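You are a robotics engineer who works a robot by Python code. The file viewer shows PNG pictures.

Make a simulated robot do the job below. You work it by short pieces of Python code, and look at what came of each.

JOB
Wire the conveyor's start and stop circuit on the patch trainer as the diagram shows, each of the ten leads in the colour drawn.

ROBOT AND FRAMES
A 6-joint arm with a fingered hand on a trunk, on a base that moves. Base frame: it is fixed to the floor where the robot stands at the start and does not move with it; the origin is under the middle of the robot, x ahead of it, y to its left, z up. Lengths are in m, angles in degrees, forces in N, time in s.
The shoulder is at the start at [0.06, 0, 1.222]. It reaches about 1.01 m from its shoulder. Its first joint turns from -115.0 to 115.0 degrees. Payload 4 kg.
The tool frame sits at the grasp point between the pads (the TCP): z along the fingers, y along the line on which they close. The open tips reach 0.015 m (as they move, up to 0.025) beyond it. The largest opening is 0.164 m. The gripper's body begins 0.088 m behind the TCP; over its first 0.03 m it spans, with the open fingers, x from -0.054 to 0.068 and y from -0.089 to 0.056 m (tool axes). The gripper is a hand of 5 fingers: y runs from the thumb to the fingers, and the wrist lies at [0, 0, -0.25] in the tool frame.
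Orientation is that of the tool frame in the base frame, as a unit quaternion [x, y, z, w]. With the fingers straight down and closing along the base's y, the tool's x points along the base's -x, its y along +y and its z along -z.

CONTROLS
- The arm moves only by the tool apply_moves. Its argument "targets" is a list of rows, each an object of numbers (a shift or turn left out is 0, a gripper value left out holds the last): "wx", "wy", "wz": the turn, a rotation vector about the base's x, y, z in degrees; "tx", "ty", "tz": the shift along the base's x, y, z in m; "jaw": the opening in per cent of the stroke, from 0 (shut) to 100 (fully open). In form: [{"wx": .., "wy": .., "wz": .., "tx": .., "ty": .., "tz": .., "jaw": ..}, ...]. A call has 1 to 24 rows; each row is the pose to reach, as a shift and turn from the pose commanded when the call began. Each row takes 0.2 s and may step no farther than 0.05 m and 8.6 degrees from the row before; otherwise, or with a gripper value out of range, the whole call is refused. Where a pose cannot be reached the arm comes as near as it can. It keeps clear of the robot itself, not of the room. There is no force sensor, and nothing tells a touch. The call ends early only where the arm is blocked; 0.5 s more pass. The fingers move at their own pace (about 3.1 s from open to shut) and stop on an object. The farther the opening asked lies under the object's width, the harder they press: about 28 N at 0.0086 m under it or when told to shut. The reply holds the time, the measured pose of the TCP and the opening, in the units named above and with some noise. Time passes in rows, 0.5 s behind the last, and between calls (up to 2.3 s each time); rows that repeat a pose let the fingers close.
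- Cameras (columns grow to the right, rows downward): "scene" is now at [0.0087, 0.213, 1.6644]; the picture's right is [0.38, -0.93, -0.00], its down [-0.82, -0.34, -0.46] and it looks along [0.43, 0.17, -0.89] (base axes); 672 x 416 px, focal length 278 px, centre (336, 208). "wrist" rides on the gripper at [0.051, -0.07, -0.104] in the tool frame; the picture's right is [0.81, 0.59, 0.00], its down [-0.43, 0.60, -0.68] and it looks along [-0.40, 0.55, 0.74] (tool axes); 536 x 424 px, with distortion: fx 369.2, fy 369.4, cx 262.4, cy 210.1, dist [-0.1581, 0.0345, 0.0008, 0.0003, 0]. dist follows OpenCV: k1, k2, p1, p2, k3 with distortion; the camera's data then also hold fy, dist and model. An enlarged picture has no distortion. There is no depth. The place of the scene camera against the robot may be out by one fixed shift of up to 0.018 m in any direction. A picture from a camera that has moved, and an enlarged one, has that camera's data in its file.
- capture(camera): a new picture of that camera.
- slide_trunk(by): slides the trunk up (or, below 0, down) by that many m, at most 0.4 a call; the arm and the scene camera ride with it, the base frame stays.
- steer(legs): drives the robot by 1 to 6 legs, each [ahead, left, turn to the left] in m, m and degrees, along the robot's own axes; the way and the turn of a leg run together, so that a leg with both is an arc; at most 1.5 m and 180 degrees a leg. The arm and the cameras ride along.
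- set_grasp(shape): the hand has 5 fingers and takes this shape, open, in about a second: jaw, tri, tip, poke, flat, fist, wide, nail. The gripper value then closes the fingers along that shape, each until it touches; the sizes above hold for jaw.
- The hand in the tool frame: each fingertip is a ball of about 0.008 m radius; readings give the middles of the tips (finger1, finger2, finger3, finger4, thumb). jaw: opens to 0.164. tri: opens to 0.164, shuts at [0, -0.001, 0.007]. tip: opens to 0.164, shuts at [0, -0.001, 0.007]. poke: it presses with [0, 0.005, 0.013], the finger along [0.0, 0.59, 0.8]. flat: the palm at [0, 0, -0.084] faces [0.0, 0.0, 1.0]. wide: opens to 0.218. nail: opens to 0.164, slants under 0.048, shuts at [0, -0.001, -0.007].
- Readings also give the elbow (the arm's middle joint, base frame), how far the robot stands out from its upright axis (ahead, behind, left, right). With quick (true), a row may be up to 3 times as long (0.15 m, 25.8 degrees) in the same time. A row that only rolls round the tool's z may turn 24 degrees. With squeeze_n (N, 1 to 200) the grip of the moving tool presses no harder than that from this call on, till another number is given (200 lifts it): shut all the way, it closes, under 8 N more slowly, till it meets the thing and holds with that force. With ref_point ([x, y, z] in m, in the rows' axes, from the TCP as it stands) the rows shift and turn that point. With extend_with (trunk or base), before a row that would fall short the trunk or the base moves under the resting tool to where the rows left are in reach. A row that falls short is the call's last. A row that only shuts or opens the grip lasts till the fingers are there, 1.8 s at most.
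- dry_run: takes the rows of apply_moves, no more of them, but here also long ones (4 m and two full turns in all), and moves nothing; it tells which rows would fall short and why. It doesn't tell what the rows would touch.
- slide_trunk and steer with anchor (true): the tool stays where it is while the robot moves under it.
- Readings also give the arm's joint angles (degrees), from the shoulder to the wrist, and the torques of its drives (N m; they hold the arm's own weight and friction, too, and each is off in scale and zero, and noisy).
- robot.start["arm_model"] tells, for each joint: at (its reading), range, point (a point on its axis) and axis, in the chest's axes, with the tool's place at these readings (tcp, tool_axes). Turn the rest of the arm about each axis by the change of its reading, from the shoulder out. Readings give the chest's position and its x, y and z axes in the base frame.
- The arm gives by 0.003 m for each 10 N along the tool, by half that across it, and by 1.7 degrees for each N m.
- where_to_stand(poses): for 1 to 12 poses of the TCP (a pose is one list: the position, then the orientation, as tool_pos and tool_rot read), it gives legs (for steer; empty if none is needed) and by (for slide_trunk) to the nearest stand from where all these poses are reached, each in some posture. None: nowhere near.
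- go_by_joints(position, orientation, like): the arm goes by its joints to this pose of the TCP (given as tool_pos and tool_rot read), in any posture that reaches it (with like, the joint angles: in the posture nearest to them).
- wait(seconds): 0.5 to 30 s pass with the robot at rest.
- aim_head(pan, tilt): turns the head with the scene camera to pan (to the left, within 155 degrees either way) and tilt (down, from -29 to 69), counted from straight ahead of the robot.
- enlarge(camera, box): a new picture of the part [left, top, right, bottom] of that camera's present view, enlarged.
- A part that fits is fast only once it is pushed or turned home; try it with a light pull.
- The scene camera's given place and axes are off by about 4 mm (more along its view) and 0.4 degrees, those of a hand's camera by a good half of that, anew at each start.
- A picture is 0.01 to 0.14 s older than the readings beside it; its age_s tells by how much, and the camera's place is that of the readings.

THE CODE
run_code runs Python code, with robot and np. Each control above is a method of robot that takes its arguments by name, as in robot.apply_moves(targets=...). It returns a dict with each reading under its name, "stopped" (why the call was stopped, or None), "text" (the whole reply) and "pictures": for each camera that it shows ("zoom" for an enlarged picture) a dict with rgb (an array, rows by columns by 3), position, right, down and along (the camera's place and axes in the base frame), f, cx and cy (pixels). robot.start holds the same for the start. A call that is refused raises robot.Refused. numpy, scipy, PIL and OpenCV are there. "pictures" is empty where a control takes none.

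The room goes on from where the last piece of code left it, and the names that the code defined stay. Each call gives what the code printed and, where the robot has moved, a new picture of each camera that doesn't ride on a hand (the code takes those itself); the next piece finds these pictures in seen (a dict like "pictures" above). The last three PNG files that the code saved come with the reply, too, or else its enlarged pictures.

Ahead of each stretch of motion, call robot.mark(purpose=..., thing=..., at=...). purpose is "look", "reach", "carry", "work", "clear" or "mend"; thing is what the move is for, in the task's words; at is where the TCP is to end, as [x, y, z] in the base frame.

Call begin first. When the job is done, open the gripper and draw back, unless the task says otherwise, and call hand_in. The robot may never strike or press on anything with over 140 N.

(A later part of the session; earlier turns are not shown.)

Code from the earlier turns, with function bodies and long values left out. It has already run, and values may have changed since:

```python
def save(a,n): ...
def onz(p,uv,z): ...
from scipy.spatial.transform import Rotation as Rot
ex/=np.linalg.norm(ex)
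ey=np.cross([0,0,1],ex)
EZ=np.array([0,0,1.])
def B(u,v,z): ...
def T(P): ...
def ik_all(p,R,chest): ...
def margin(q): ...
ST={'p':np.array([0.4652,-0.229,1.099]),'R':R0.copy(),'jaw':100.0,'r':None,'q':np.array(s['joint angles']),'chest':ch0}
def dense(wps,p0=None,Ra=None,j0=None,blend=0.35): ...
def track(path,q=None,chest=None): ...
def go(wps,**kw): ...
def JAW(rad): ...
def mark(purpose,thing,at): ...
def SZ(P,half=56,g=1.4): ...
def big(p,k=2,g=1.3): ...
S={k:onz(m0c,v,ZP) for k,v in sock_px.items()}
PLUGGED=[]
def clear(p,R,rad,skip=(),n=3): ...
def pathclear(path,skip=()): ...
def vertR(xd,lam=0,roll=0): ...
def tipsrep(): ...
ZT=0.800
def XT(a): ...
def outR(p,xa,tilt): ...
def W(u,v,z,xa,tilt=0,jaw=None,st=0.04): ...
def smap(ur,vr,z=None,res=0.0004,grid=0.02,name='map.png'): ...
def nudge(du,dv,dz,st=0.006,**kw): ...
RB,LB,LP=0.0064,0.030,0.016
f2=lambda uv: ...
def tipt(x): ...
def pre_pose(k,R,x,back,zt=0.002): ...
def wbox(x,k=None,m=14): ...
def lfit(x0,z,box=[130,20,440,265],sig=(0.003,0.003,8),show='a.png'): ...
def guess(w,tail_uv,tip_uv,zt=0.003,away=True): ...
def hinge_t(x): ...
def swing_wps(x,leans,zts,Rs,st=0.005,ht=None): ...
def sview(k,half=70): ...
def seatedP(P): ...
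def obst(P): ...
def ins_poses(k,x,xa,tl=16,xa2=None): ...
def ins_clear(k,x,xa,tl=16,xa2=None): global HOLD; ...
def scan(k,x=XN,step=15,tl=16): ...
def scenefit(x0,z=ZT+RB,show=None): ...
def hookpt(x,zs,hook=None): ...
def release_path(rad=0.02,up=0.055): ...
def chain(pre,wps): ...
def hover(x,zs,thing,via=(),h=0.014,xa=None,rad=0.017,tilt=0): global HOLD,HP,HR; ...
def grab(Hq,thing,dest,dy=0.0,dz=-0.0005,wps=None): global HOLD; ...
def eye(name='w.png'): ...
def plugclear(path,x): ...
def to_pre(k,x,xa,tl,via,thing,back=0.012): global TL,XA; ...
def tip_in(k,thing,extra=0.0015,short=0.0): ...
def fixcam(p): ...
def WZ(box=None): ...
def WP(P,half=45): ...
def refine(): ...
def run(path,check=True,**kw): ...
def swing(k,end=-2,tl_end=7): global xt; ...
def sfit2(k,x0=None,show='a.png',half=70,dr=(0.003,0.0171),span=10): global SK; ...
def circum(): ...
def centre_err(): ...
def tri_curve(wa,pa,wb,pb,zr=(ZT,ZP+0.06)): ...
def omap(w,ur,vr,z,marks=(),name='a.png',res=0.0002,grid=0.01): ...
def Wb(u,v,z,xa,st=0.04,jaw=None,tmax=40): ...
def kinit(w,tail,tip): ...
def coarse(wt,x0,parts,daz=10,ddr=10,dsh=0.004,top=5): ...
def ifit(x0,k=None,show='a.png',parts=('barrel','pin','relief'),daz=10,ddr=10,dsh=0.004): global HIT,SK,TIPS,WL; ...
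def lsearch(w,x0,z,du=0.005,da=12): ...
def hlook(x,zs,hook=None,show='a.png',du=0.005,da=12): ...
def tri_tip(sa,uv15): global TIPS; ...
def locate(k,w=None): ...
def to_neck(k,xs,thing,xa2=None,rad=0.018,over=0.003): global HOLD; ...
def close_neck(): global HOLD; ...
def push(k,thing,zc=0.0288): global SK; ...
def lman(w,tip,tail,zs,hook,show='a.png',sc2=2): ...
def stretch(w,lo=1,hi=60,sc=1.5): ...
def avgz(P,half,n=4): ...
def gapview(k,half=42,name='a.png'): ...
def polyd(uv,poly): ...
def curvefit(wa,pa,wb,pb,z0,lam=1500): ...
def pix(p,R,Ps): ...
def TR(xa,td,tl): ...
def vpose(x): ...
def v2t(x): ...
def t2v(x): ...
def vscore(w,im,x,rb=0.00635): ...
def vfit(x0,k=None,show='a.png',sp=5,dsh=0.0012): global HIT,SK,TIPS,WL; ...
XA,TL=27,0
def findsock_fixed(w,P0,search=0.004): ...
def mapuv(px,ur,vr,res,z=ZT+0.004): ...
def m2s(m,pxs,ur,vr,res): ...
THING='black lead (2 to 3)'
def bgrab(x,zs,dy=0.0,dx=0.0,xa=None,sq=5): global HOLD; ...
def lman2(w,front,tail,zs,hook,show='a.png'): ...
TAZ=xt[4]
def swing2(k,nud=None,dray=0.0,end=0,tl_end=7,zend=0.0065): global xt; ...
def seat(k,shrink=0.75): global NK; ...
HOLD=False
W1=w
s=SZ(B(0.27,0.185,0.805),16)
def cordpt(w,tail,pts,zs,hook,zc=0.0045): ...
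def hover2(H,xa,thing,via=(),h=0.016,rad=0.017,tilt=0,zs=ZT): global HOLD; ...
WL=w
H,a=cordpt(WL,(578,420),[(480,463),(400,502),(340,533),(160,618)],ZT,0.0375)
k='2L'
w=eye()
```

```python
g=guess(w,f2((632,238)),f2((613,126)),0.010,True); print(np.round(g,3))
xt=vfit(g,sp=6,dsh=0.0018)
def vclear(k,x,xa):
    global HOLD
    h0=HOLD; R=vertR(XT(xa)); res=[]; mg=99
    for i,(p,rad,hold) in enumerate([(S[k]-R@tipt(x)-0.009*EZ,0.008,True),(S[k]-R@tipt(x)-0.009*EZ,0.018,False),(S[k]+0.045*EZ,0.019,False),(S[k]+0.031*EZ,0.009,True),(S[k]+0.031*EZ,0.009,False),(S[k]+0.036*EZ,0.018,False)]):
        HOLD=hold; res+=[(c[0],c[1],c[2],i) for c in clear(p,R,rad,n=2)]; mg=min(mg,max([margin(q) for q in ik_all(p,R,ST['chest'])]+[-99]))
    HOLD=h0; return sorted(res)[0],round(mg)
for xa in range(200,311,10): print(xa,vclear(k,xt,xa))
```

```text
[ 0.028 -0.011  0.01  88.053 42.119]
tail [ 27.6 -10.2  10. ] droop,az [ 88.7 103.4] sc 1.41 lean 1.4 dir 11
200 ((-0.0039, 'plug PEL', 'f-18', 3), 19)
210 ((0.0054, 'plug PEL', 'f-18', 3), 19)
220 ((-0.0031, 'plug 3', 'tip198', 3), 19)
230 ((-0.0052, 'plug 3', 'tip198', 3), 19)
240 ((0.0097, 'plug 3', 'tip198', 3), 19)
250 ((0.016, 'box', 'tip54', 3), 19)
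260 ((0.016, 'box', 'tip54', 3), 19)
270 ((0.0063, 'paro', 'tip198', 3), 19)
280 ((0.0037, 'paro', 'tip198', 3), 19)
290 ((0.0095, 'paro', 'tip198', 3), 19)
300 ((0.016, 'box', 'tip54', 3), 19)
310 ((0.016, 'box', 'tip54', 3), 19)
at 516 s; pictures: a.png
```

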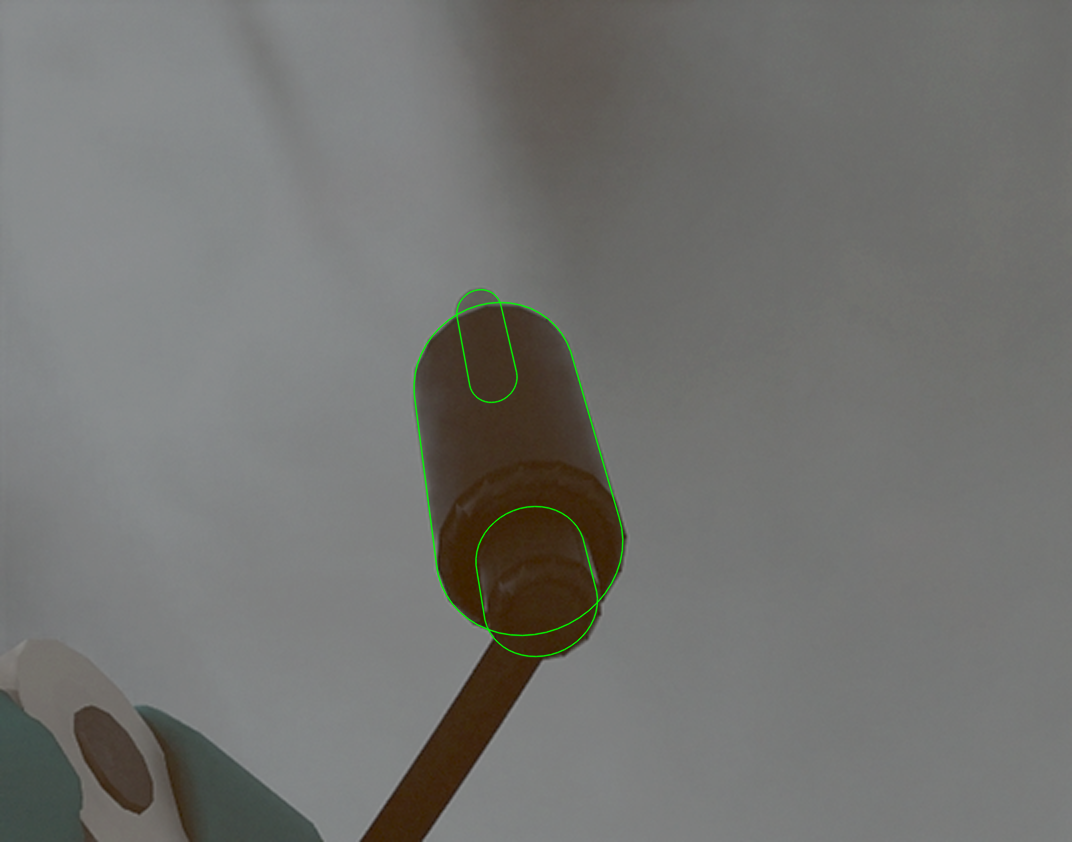

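```python
def vpre(k,x,xa,via,back=0.014):
    global XA,TL,TAZ
    XA,TL,TAZ=xa,0,np.degrees(np.arctan2(x[1],x[0])); R1=vertR(XT(xa)); P1=pre_pose(k,R1,x,back)
    path=dense(list(via)+[(P1+0.045*EZ,R1,0,0.03),(P1,R1,0,0.015)]); pc=pathclear(path); gc=plugclear(path,x); print(len(path),np.round(T(P1),3),pc,gc,track(path)[1:])
    if pc[0][0][0]<0.002 or gc[0][0]<0.002: raise RuntimeError('tight')
    mark('carry',THING,P1); run(path)
vpre(k,xt,258,[W(0.115,0.155,0.995,178,0),W(0.07,0.06,0.99,238,0)])
w=eye(); xt=vfit(xt,k,sp=7,dsh=0.0024)
```

```text
23 [ 0.074 -0.015  0.921] [((0.0375, 'plug +24R', 'tip126'), 22), ((0.0489, 'plug +24R', 'tip126'), 21)] [(0.013, 'box', 22), (0.0277, 'box', 21)] (np.float64(7.521782985410226), np.float64(22.074455418226748))
t 521.8 err mm [-0.6 -0.4  0. ] deg 0.51 w 0.0001 q [ -3  28 124   0  28 -75]
tail [28.2 -8.7 10.5] droop,az [  87.9 -179.2] sc 1.46 lean 1.6 dir 77
 sock off [-1.4  0.1] r 8.11 ok 0.67 | tip-sock [ 5.1 -2.6 14.7] ray hit-sock [0.5 0.1] tcp-sock [ 2.1 25.4 77. ]
at 524 s; pictures: scene, w.png, a.png
```

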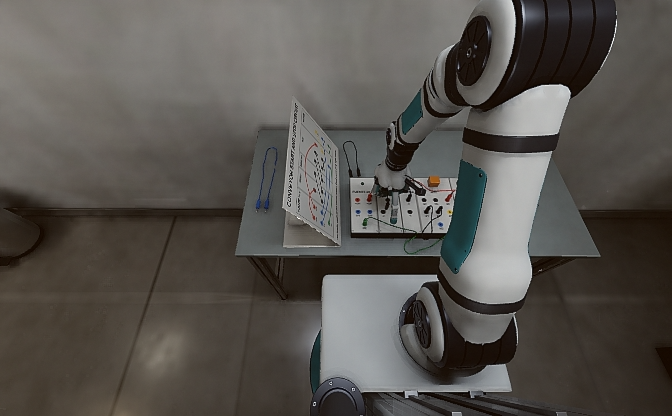

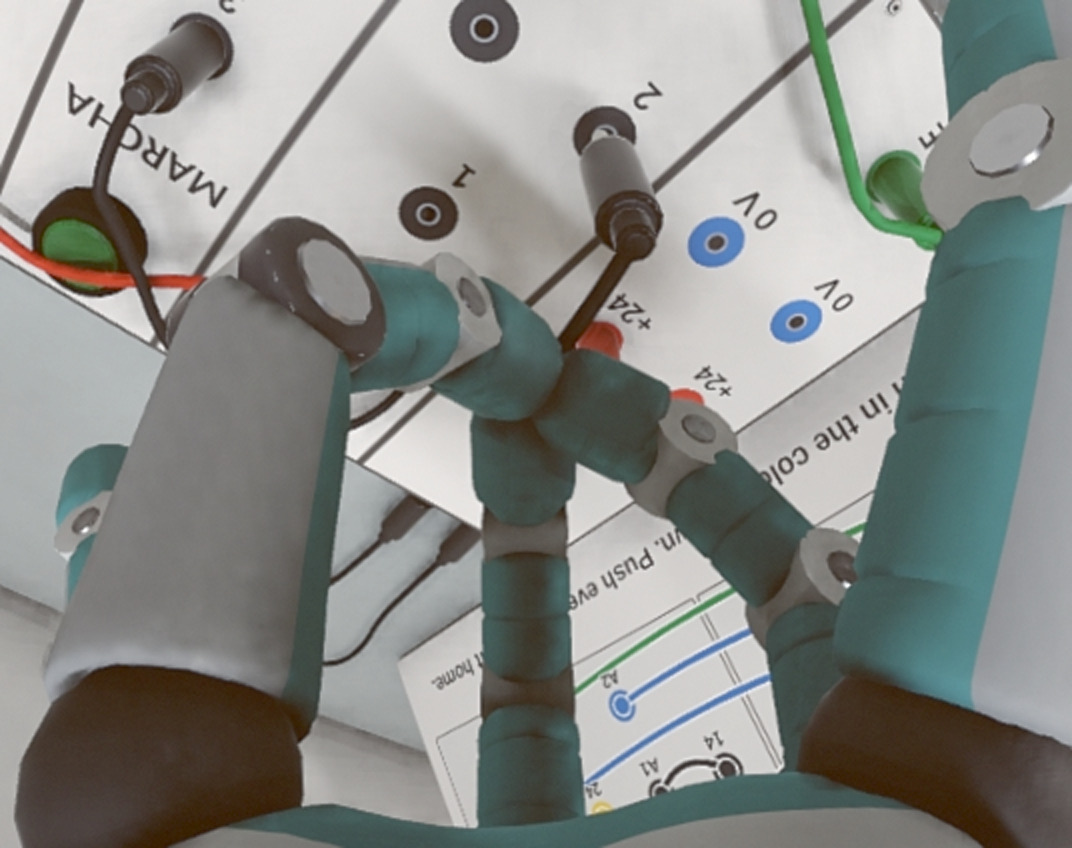

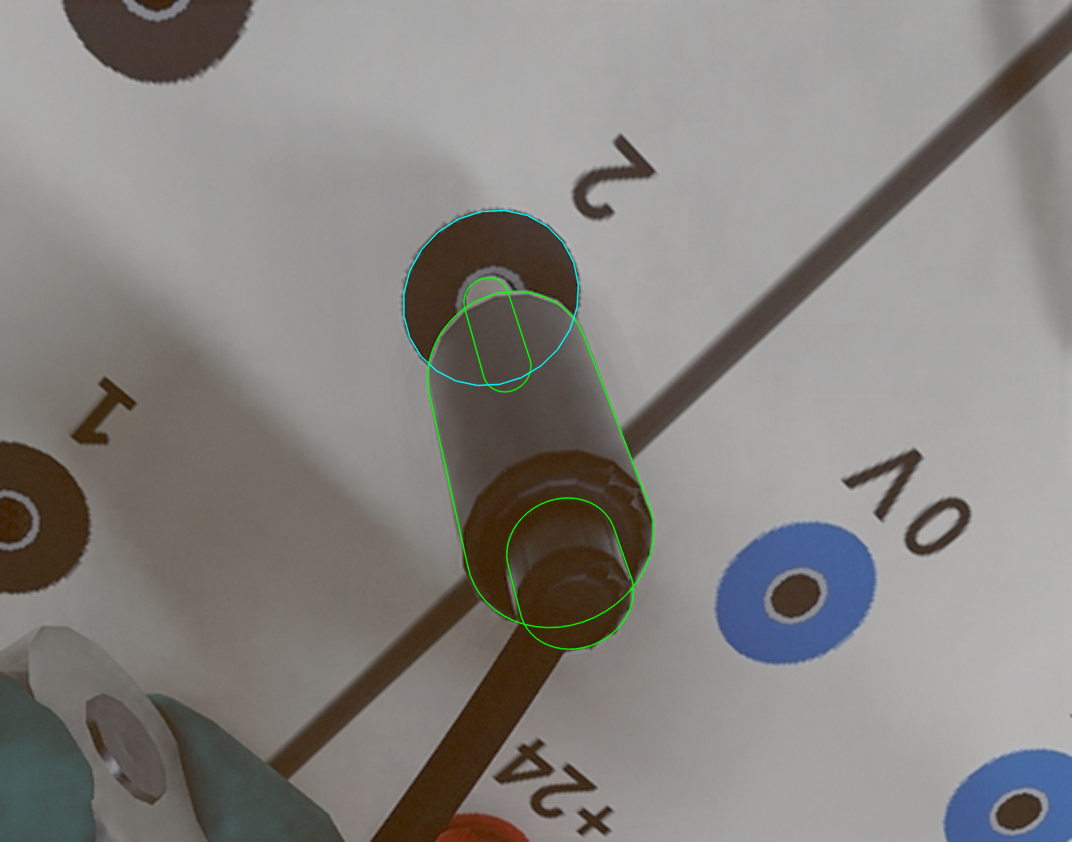

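```python
tip_in(k,THING,extra=0.0)
xt=vfit(xt,k,sp=2.5,dsh=0.0012)
s=SZ(S[k]+0.012*EZ,12); save(big(s,1.5,1.6),'s.png')
```

```text
move [ -5.1   2.6 -13.2]
t 524.7 err mm [-0.5  0.1 -1.4] deg 0.54 w 0.0001 q [ -4  30 124   0  26 -74]
tail [ 28.5 -10.3   7.8] droop,az [ 88.2 116. ] sc 1.45 lean 1.7 dir 159
 sock off [-1.   1.1] r 8.06 ok 0.67 | tip-sock [-0.5 -2.1  2.8] ray hit-sock [-0.9 -1.8] tcp-sock [-3.2 27.5 62.4]
at 526 s; pictures: scene, a.png, s.png
```

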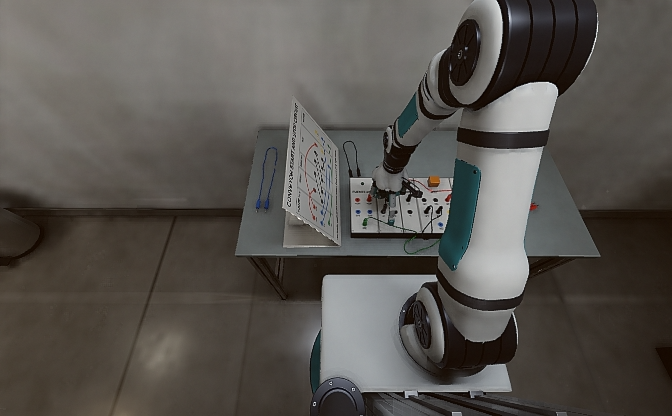

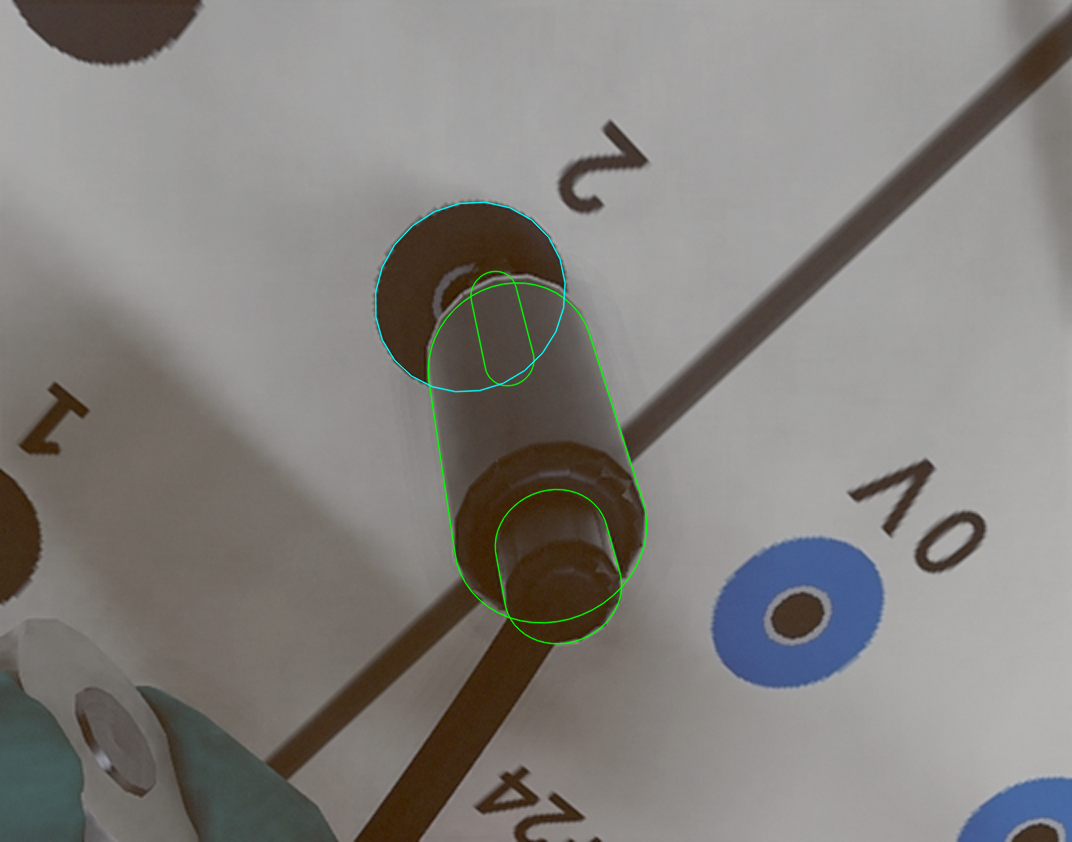

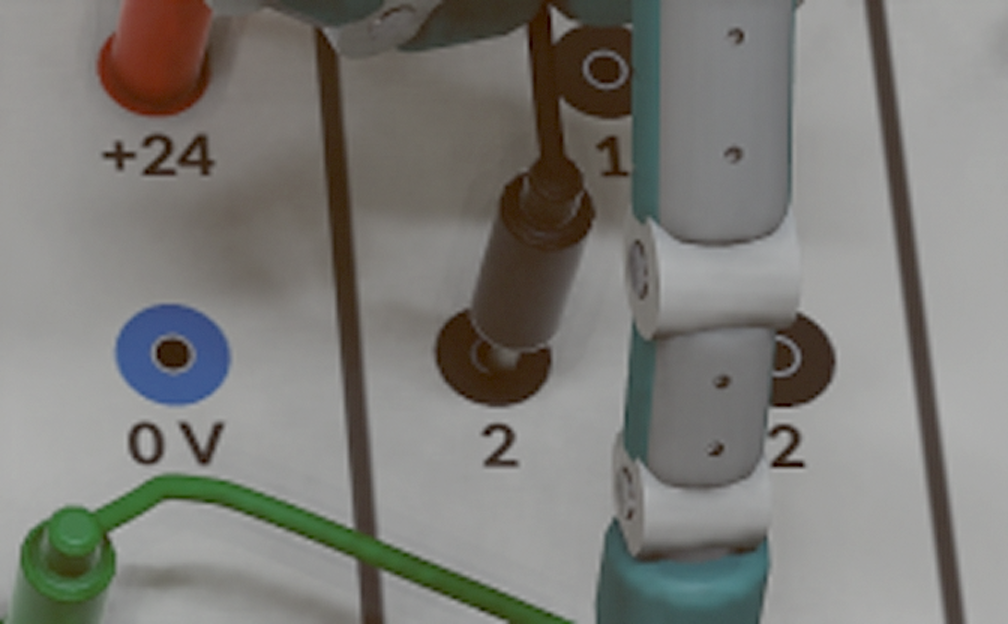

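```python
def vdown(du,dv,dz,first=1.0):
    p0=ST['p'].copy(); R0=ST['R'].copy(); d1=0.001*(du*ex+dv*ey); mark('work',THING,p0+d1-0.001*dz*EZ)
    go([(p0+d1-0.001*first*EZ,R0,0,0.0025),(p0+d1-0.001*dz*EZ,R0,0,0.003)])
vdown(0.0,2.4,10,first=1.0)
xs=sfit2(k,dr=(0.0,0.012),span=6)
s=SZ(S[k]+0.012*EZ,12); save(big(s,1.5,1.6),'s.png')
```

```text
t 527.7 err mm [-1.3 -0.4 -1. ] deg 0.54 w 0.0001 q [ -4  32 123   0  26 -74]
depth 3.6 lean [1.1 1.5] sc 1.54 r 8.09 ok 0.68 | rear-sock [-0.8 -1.2 42.4] tcp-sock [-4.1 29.8 52.8] neck in tool [29.7 -9.5  6.9]
at 528 s; pictures: scene, a.png, s.png
```

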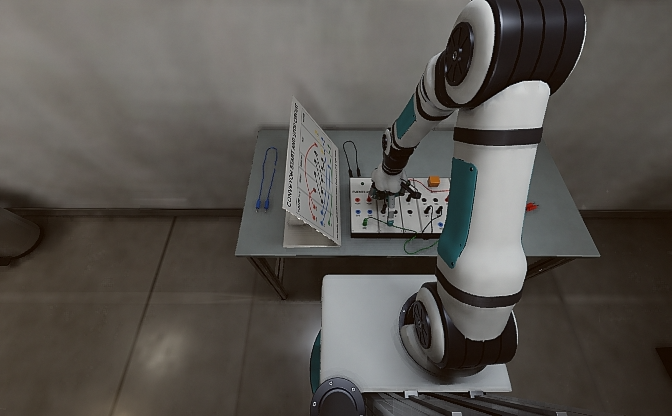

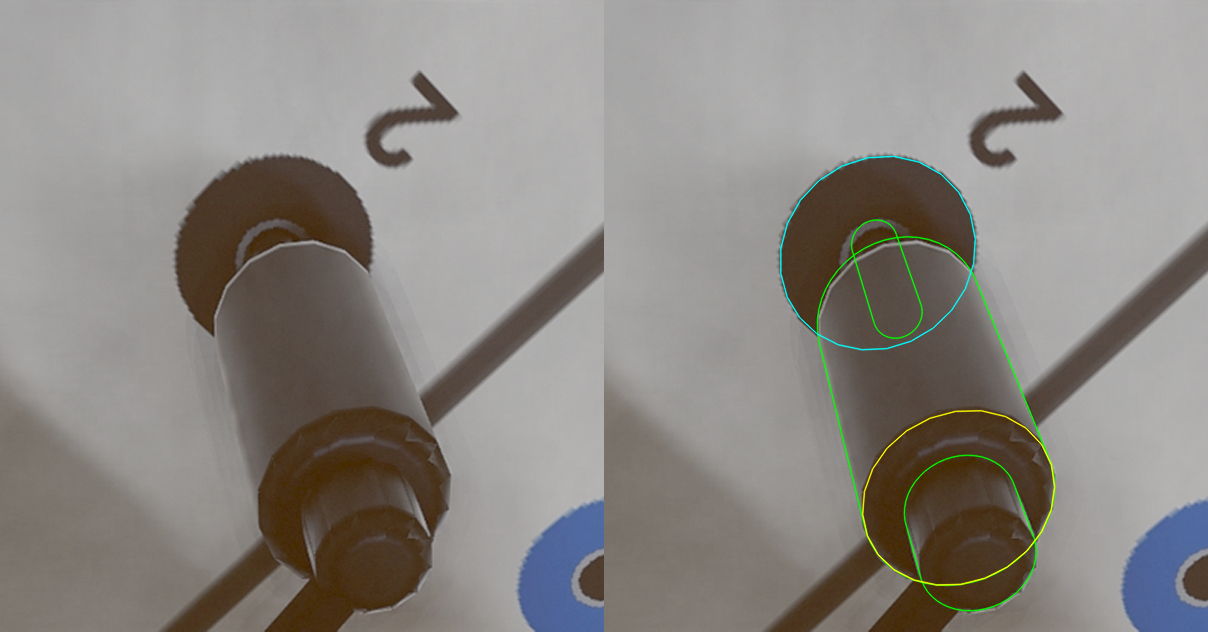

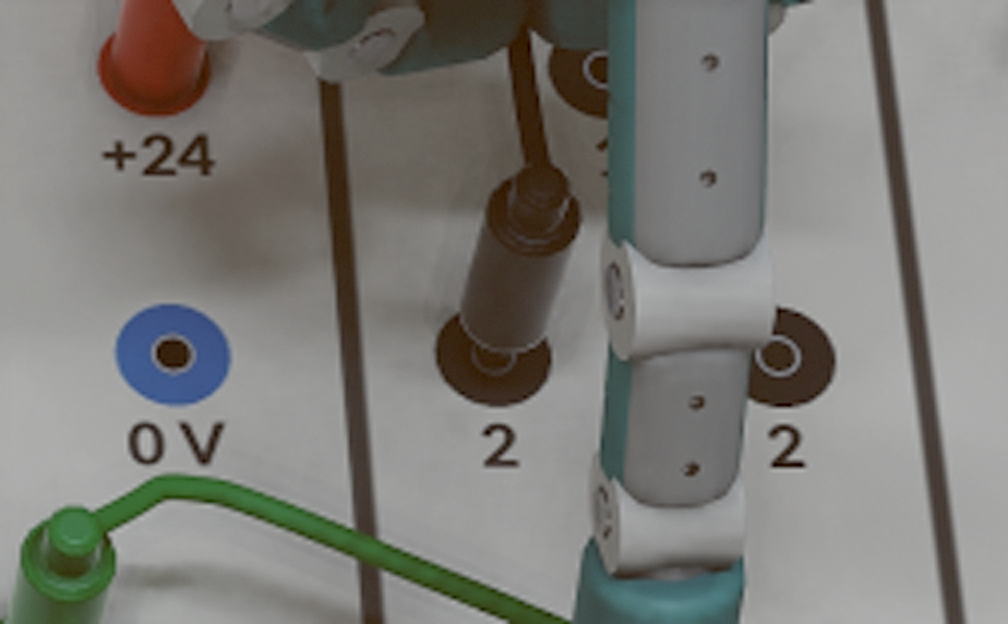

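```python
to_neck(k,xs,THING,over=-0.001)
xs=sfit2(k,dr=(0.002,0.006)); w=eye()
```

```text
t 529.2 err mm [ 0.2  0.2 -0. ] deg 0.51 w 0.0198 q [ -4  30 128   0  22 -75]
depth 2.9 lean [ 5.1 -1.2] sc 1.26 r 8.12 ok 0.74 | rear-sock [-4.1  1.  42.9] tcp-sock [ 0.6  2.1 46.9] neck in tool [2.  4.7 0.3]
at 529 s; pictures: scene, a.png, w.png
```

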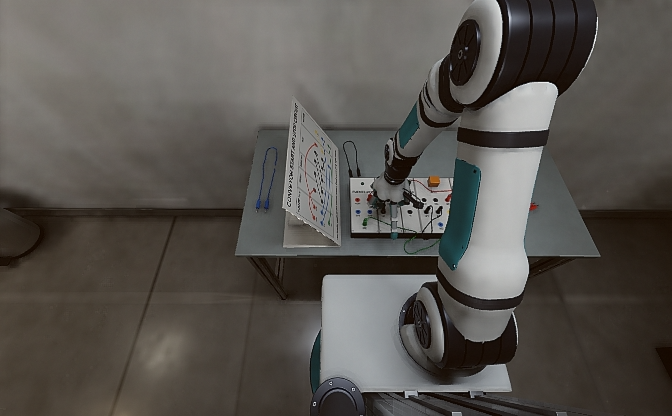

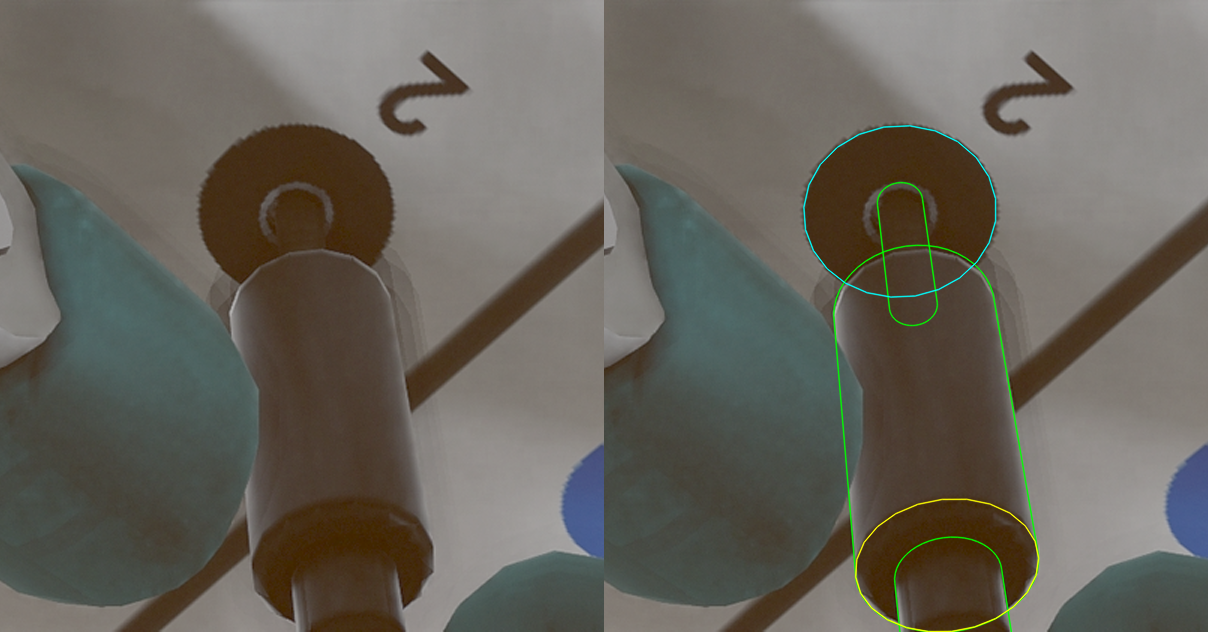

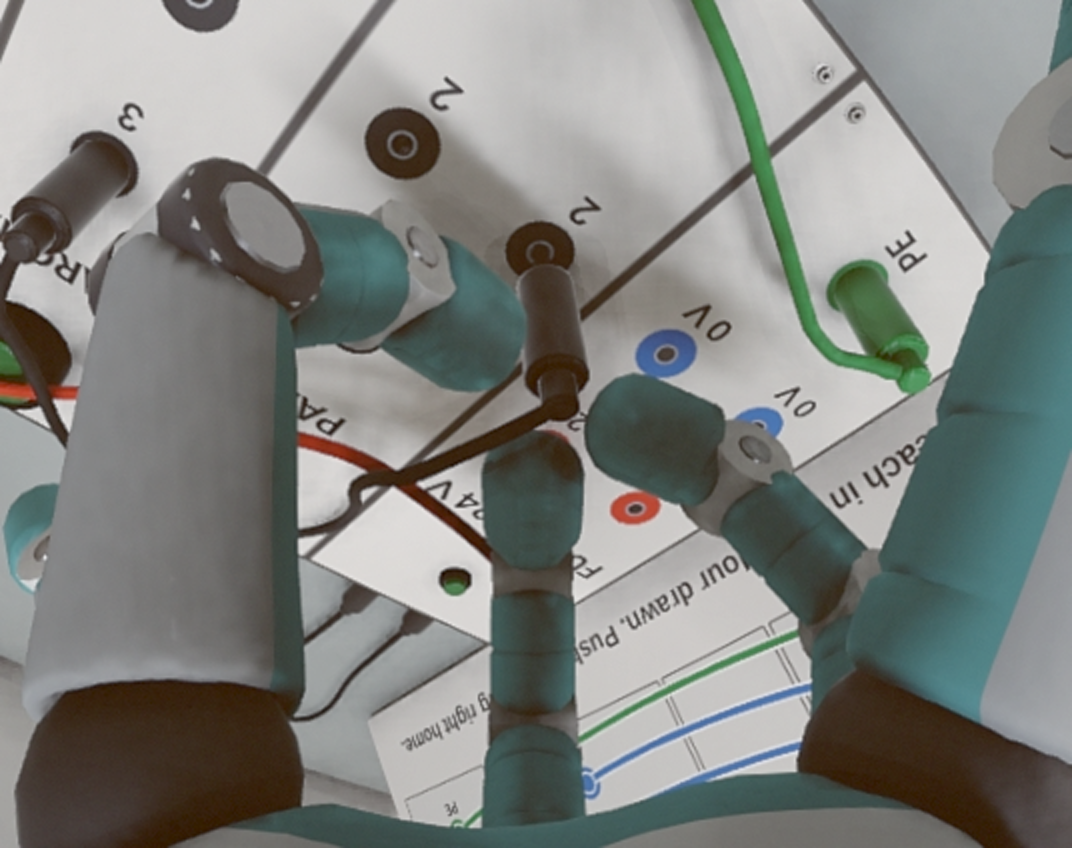

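```python
def seat(k,shrink=0.9):
    global NK
    NK=NK*shrink; close_neck(); e=centre_err(); c,r,z=circum()
    if r>0.0125 or np.linalg.norm(c)>0.005: print('GRIP ODD'); return False
    zc=0.0288 if z>-0.0062 else 0.0268
    push(k,THING,zc); e=centre_err(); ez=ST['pm'][2]-ST['p'][2]
    if ez<0.0032: nudge(0,0,-(5.5-1000*ez),st=0.003); e=centre_err()
    gapview(k); return True
seat(k); tipsrep()
```

```text
t 530.9 err mm [-0.4  0.2 -0.6] deg 0.49 w 0.0002 q [ -4  30 128   0  22 -74]
cup [-0.6  0.9] r 8.8 z -7.0 off socket [-5.3  1.7] height 45.4
cup [-0.6  0.9] r 8.8 z -7.0 off socket [-4.7  1.8] height 45.4
t 532.8 err mm [-0.9 -0.6  7.5] deg 0.14 w 0.001 q [ -4  32 128   0  20 -74]
cup [-0.2  1.1] r 9.0 z -7.4 off socket [-0.7 -1.2] height 34.3
[-1.1 -0.6  0. ] 0.00810673309413943 0.6805555555555556
tips r [ 93.9   9.6   9.9 100.6   7.9] az [ -17.7   49.7  130.9 -162.4  -87.8] z [ 5.  -8.1 -6.9  2.2 -7.3] tcp [ 0.0726 -0.042   0.8788] tq [-0.69, -13.52, -0.1, 0.04]
at 533 s; pictures: scene, a.png
```

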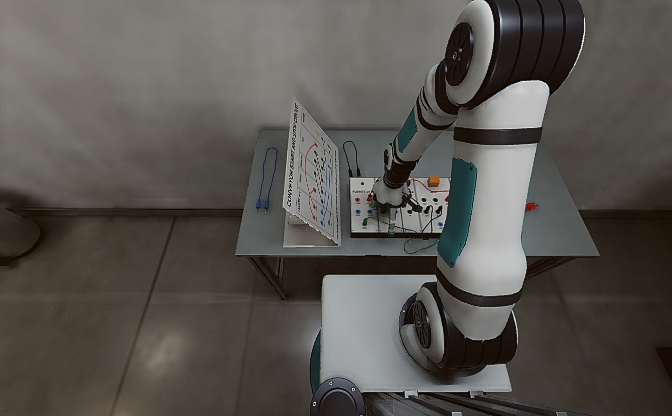

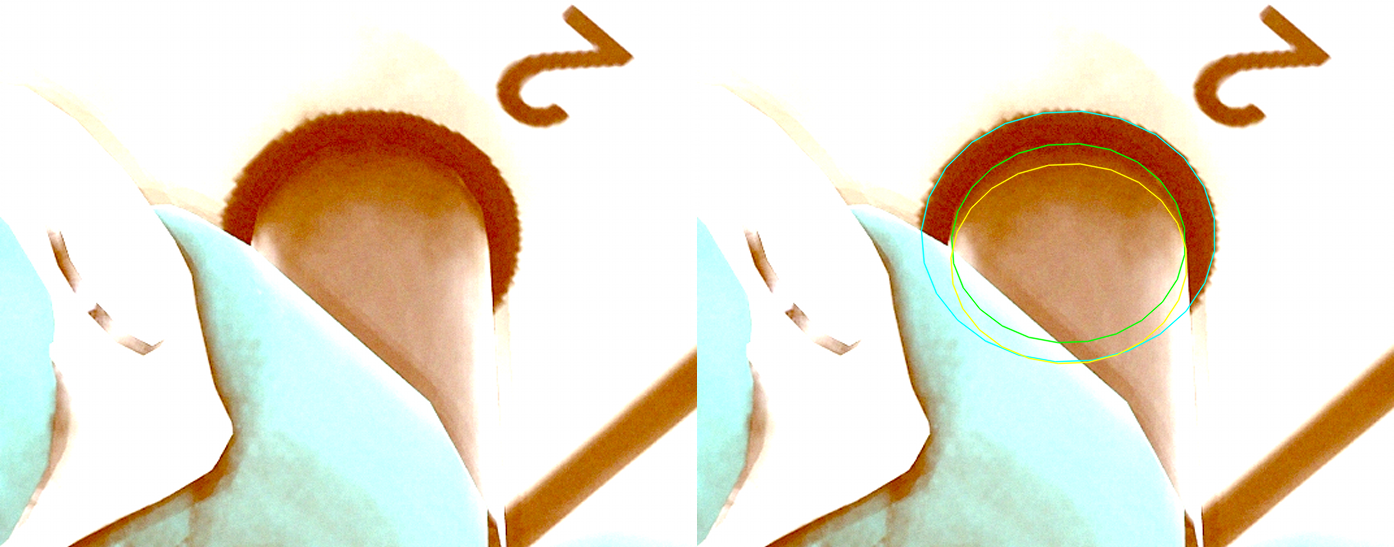

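```python
PLUGGED.append(k); HOLD=False
def leave(rad=0.018,up=0.06):
    pre=release_path(rad=rad); p0=pre[-1][0]; R0=pre[-1][1]
    return chain(pre,[(p0+0.02*EZ,R0,None,0.012),(p0+up*EZ,R0,None,0.03)])
path=leave(); n0=len(path)
path=chain(path[:-1],[(path[-1][0],path[-1][1],None,0.03),W(0.05,0.08,1.0,280,0,JAW(0.016)),W(0.03,0.17,0.99,295,0)])
print(len(path),pathclear(path[5:]))
mark('clear',THING,path[n0-1][0]); run(path)
w=eye(); W_prev=WZ()
m=smap((-0.10,0.36),(-0.10,0.36),res=0.0005)
```

```text
12 [((0.046, 'plug 2L', 'tip270'), 0), ((0.0652, 'plug +24R', 'tip126'), 1)]
t 535.7 err mm [-0.7 -0.6 -0.2] deg 0.81 w 0.0166 q [  -7   42   86    0   53 -108]
at 536 s; pictures: scene, w.png, map.png
```

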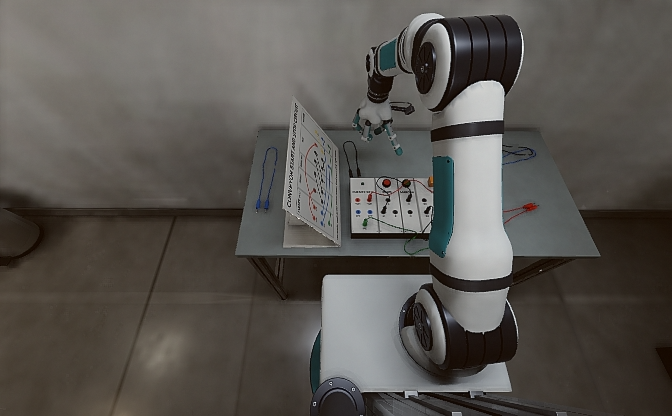

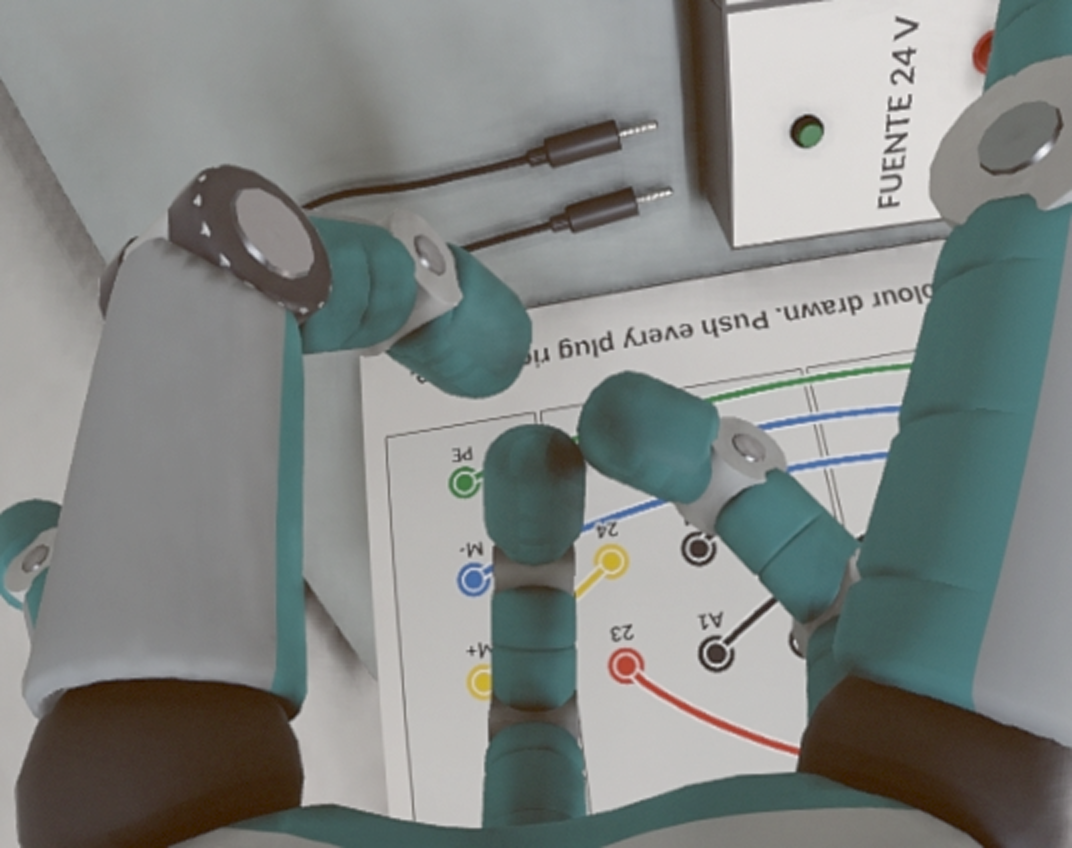

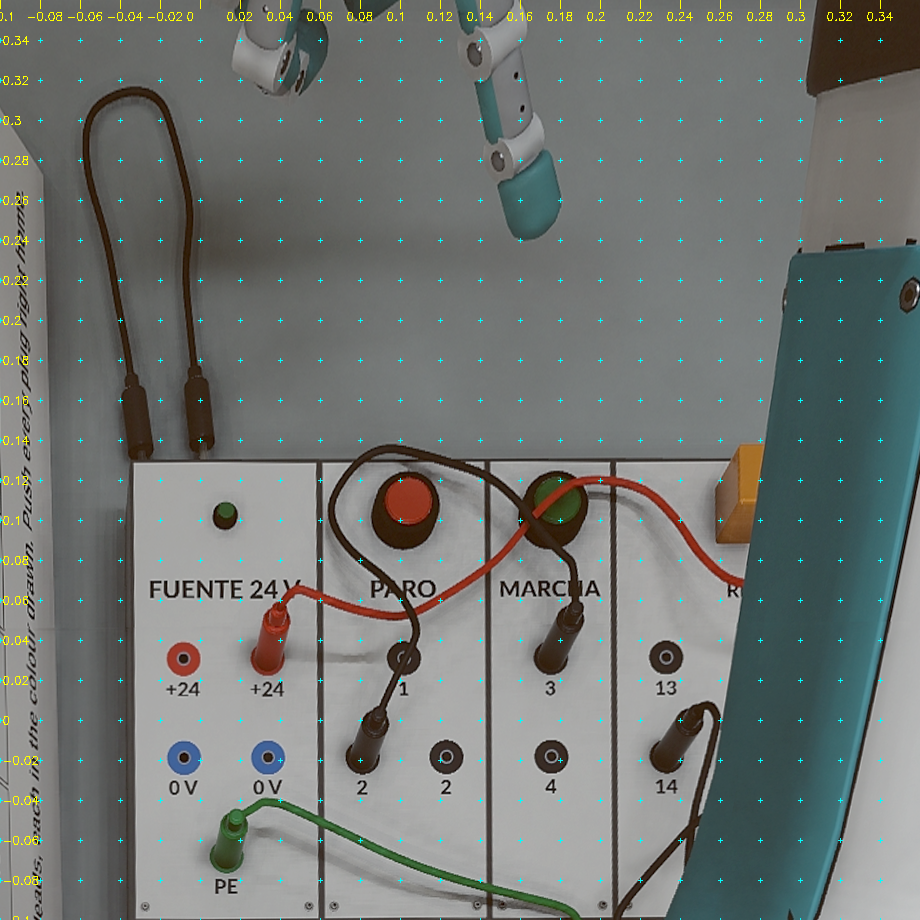

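```python
THING='black lead (2 to 13)'
xg,Hq=lman(W_prev,(657,126),(531,158),ZT,0.036,show=None); print(np.round(T(Hq),4))
for xa in (286,290,294,298,302): print(xa,clear(Hq,vertR(XT(xa)),0.016,skip=('bench',),n=3))
hover2(Hq,293,THING,rad=0.016)
w=WP(Hq+0.03*XT(xg[2]),150); WL=w; save(big(w,2,1.8),'w.png')
```

```text
len 52.0
plug [ -0.0012   0.1507 -85.1178] [ -0.0011   0.1507 -85.2496] sc 0.52 hook in tool [-46.6  17.4 186.2] rear in tool [-12.9  29.9 183.3]
[-0.0054  0.2019  0.803 ]
286 [(-0.0051, 'box', 'tip-18'), (0.0171, 'card', 'f126'), (0.0335, 'paro', 'f-18')]
290 [(-0.0003, 'box', 'tip-18'), (0.016, 'card', 'f126'), (0.033, 'paro', 'f-18')]
294 [(0.0049, 'box', 'tip-18'), (0.0152, 'card', 'f126'), (0.0338, 'paro', 'f-18')]
298 [(0.0106, 'box', 'tip-18'), (0.0146, 'card', 'f126'), (0.036, 'paro', 'f-18')]
302 [(0.0142, 'card', 'f126'), (0.0166, 'box', 'tip-18'), (0.0395, 'paro', 'f-18')]
6 [((0.0036, 'box', 'tip-18'), 4), ((0.0036, 'box', 'tip-18'), 5)] [(0.0036, 'box', 'tip-18'), (0.0154, 'card', 'f126'), (0.0335, 'paro', 'f-18')]
t 537.5 err mm [-3.5  0.7  3.1] deg 2.63 w 0.0166 q [ -10   66   68   -2   48 -102]
at 537 s; pictures: scene, w.png
```

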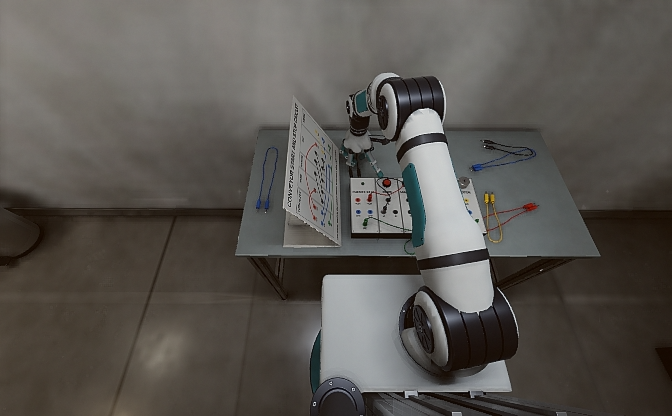

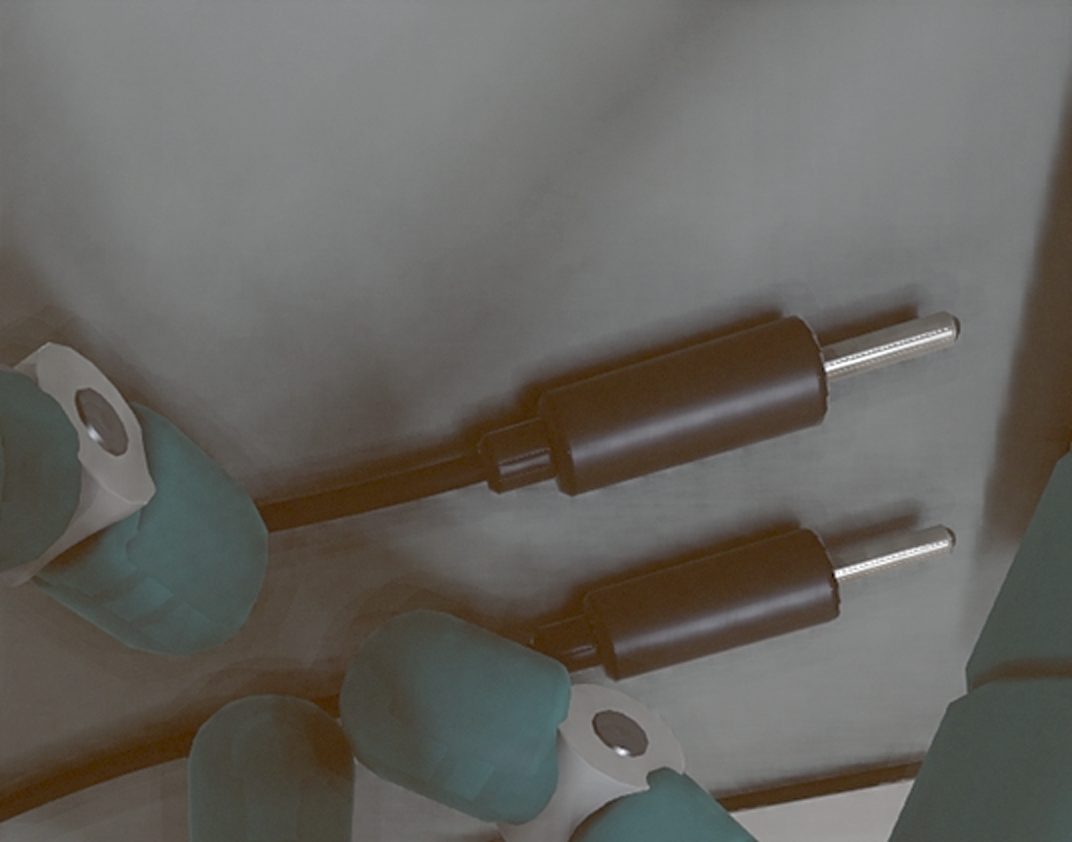

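```python
tipsrep(); print([np.round(T(ST['pm']+ST['Rm']@t),4) for t in ST['tips']]); print(np.round(Rot.from_matrix(ST['Rm']@ST['R'].T).as_rotvec(degrees=True)@np.c_[ex,ey,EZ],2), ST['r']['joint torques'])
s=SZ(B(0.07,0.11,0.84),22); save(big(s,1.6,1.7),'s.png')
```

```text
tips r [124.8  17.1  17.1 116.4  15.9] az [ -18.    53.1  124.1 -161.7  -89.3] z [-18.   -7.3  -7.1  -8.4  -7.2] tcp [-0.0088  0.2025  0.8221] tq [0.77, -27.18, -0.05, -3.02]
[array([0.0723, 0.1089, 0.8458]), array([-0.0177,  0.1879,  0.8297]), array([-0.0259,  0.2061,  0.8286]), array([-0.0183,  0.3188,  0.8263]), array([0.0057, 0.2088, 0.8296])]
[-1.97 -1.74 -0.09] [0.77, -27.18, -0.05, -3.02, -0.23, -0.09, -0.05]
at 537 s; pictures: s.png
```

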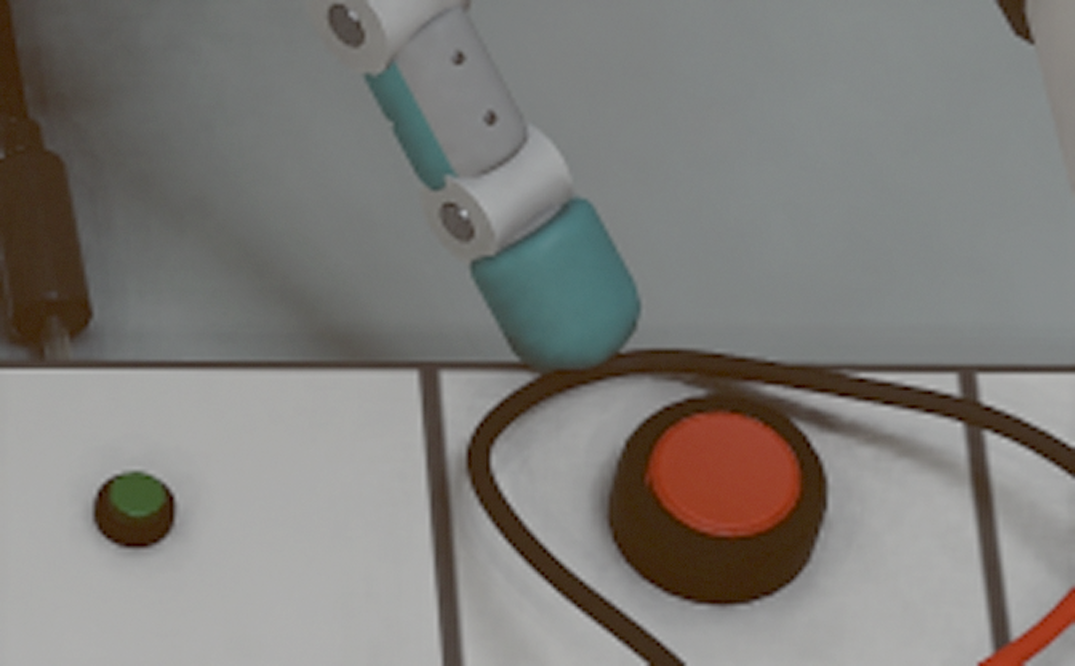

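```python
R1=vertR(XT(301)); p0=ST['p'].copy(); p1=Hq+0.016*EZ+0.003*R1[:,1]+0.001*ey
path=dense([(p0+0.016*EZ+0.003*ey,vertR(XT(297)),JAW(0.0185),0.01),(p1+0.012*EZ,R1,None,0.008),(p1,R1,None,0.008)])
mark('mend',THING,p1); run(path); tipsrep(); print([np.round(T(ST['pm']+ST['Rm']@t),4) for t in ST['tips']])
w=WP(Hq+0.03*XT(xg[2]),150); WL=w; save(big(w,2,1.8),'w.png')
```

```text
t 539.0 err mm [-1.2 -1.3 -0.3] deg 0.32 w 0.02 q [ -10   64   72    0   44 -111]
tips r [116.9  18.7  17.7 118.8  18.5] az [ -18.1   55.   127.6 -161.7  -90.3] z [-8.4 -7.6 -7.  -9.9 -6.6] tcp [-0.0091  0.2     0.8187] tq [-0.9, -39.13, -0.2, -8.0]
[array([0.0792, 0.1234, 0.8274]), array([-0.0168,  0.183 ,  0.8263]), array([-0.0267,  0.2021,  0.8256]), array([-0.0352,  0.3159,  0.8279]), array([0.0067, 0.2096, 0.8252])]
at 539 s; pictures: scene, w.png
```

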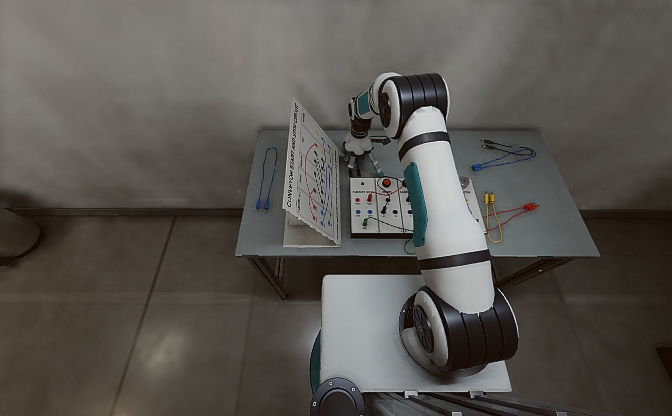

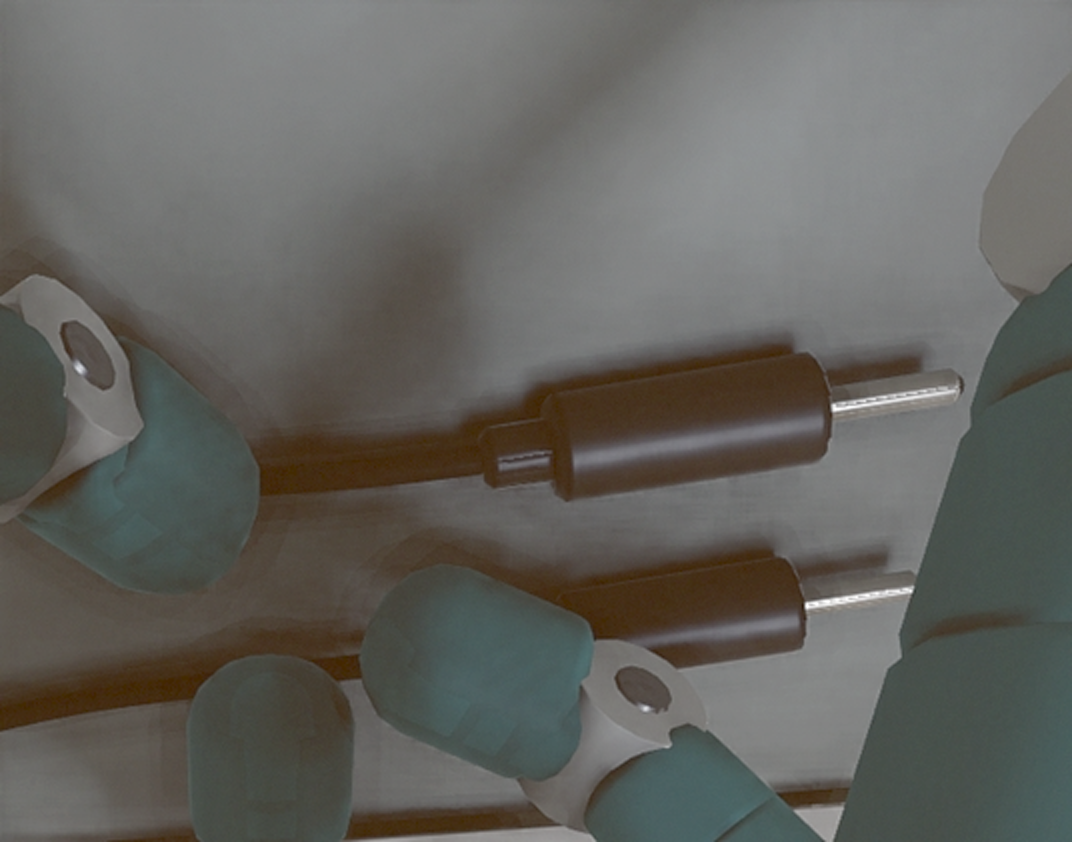

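```python
H,a=cordpt(WL,(485,458),[(400,470),(330,476),(262,481),(150,486)],ZT,0.0355,zc=0.0035)
k='13'
R0=ST['R'].copy(); off=ST['p']-ST['pm']; off[2]=0; p0=H+off+R0@np.array([0,0.002,0])-0.001*EZ
mark('reach',THING,p0)
run(dense([(p0+0.005*EZ,R0,None,0.008),(p0,R0,None,0.005)])+[(p0,R0,0)],squeeze_n=5); HOLD=True; tipsrep()
w=eye()
```

```text
hook [-0.0051  0.2018  0.803 ] cord dir -91 s [ 8. 18. 27. 35. 49.] in tool [ 0.4 -4.5 15.6]
t 541.2 err mm [-0.3 -0.1  2. ] deg 0.25 w 0.0001 q [  -9   66   70    0   43 -112]
tips r [113.2   7.5   6.6 116.5   5.8] az [ -17.6   43.9  133.2 -162.5  -87. ] z [-7.3 -3.3 -3.  -9.3 -4. ] tcp [-0.0059  0.202   0.804 ] tq [-0.69, -35.48, -0.35, -7.38]
at 542 s; pictures: scene, w.png
```

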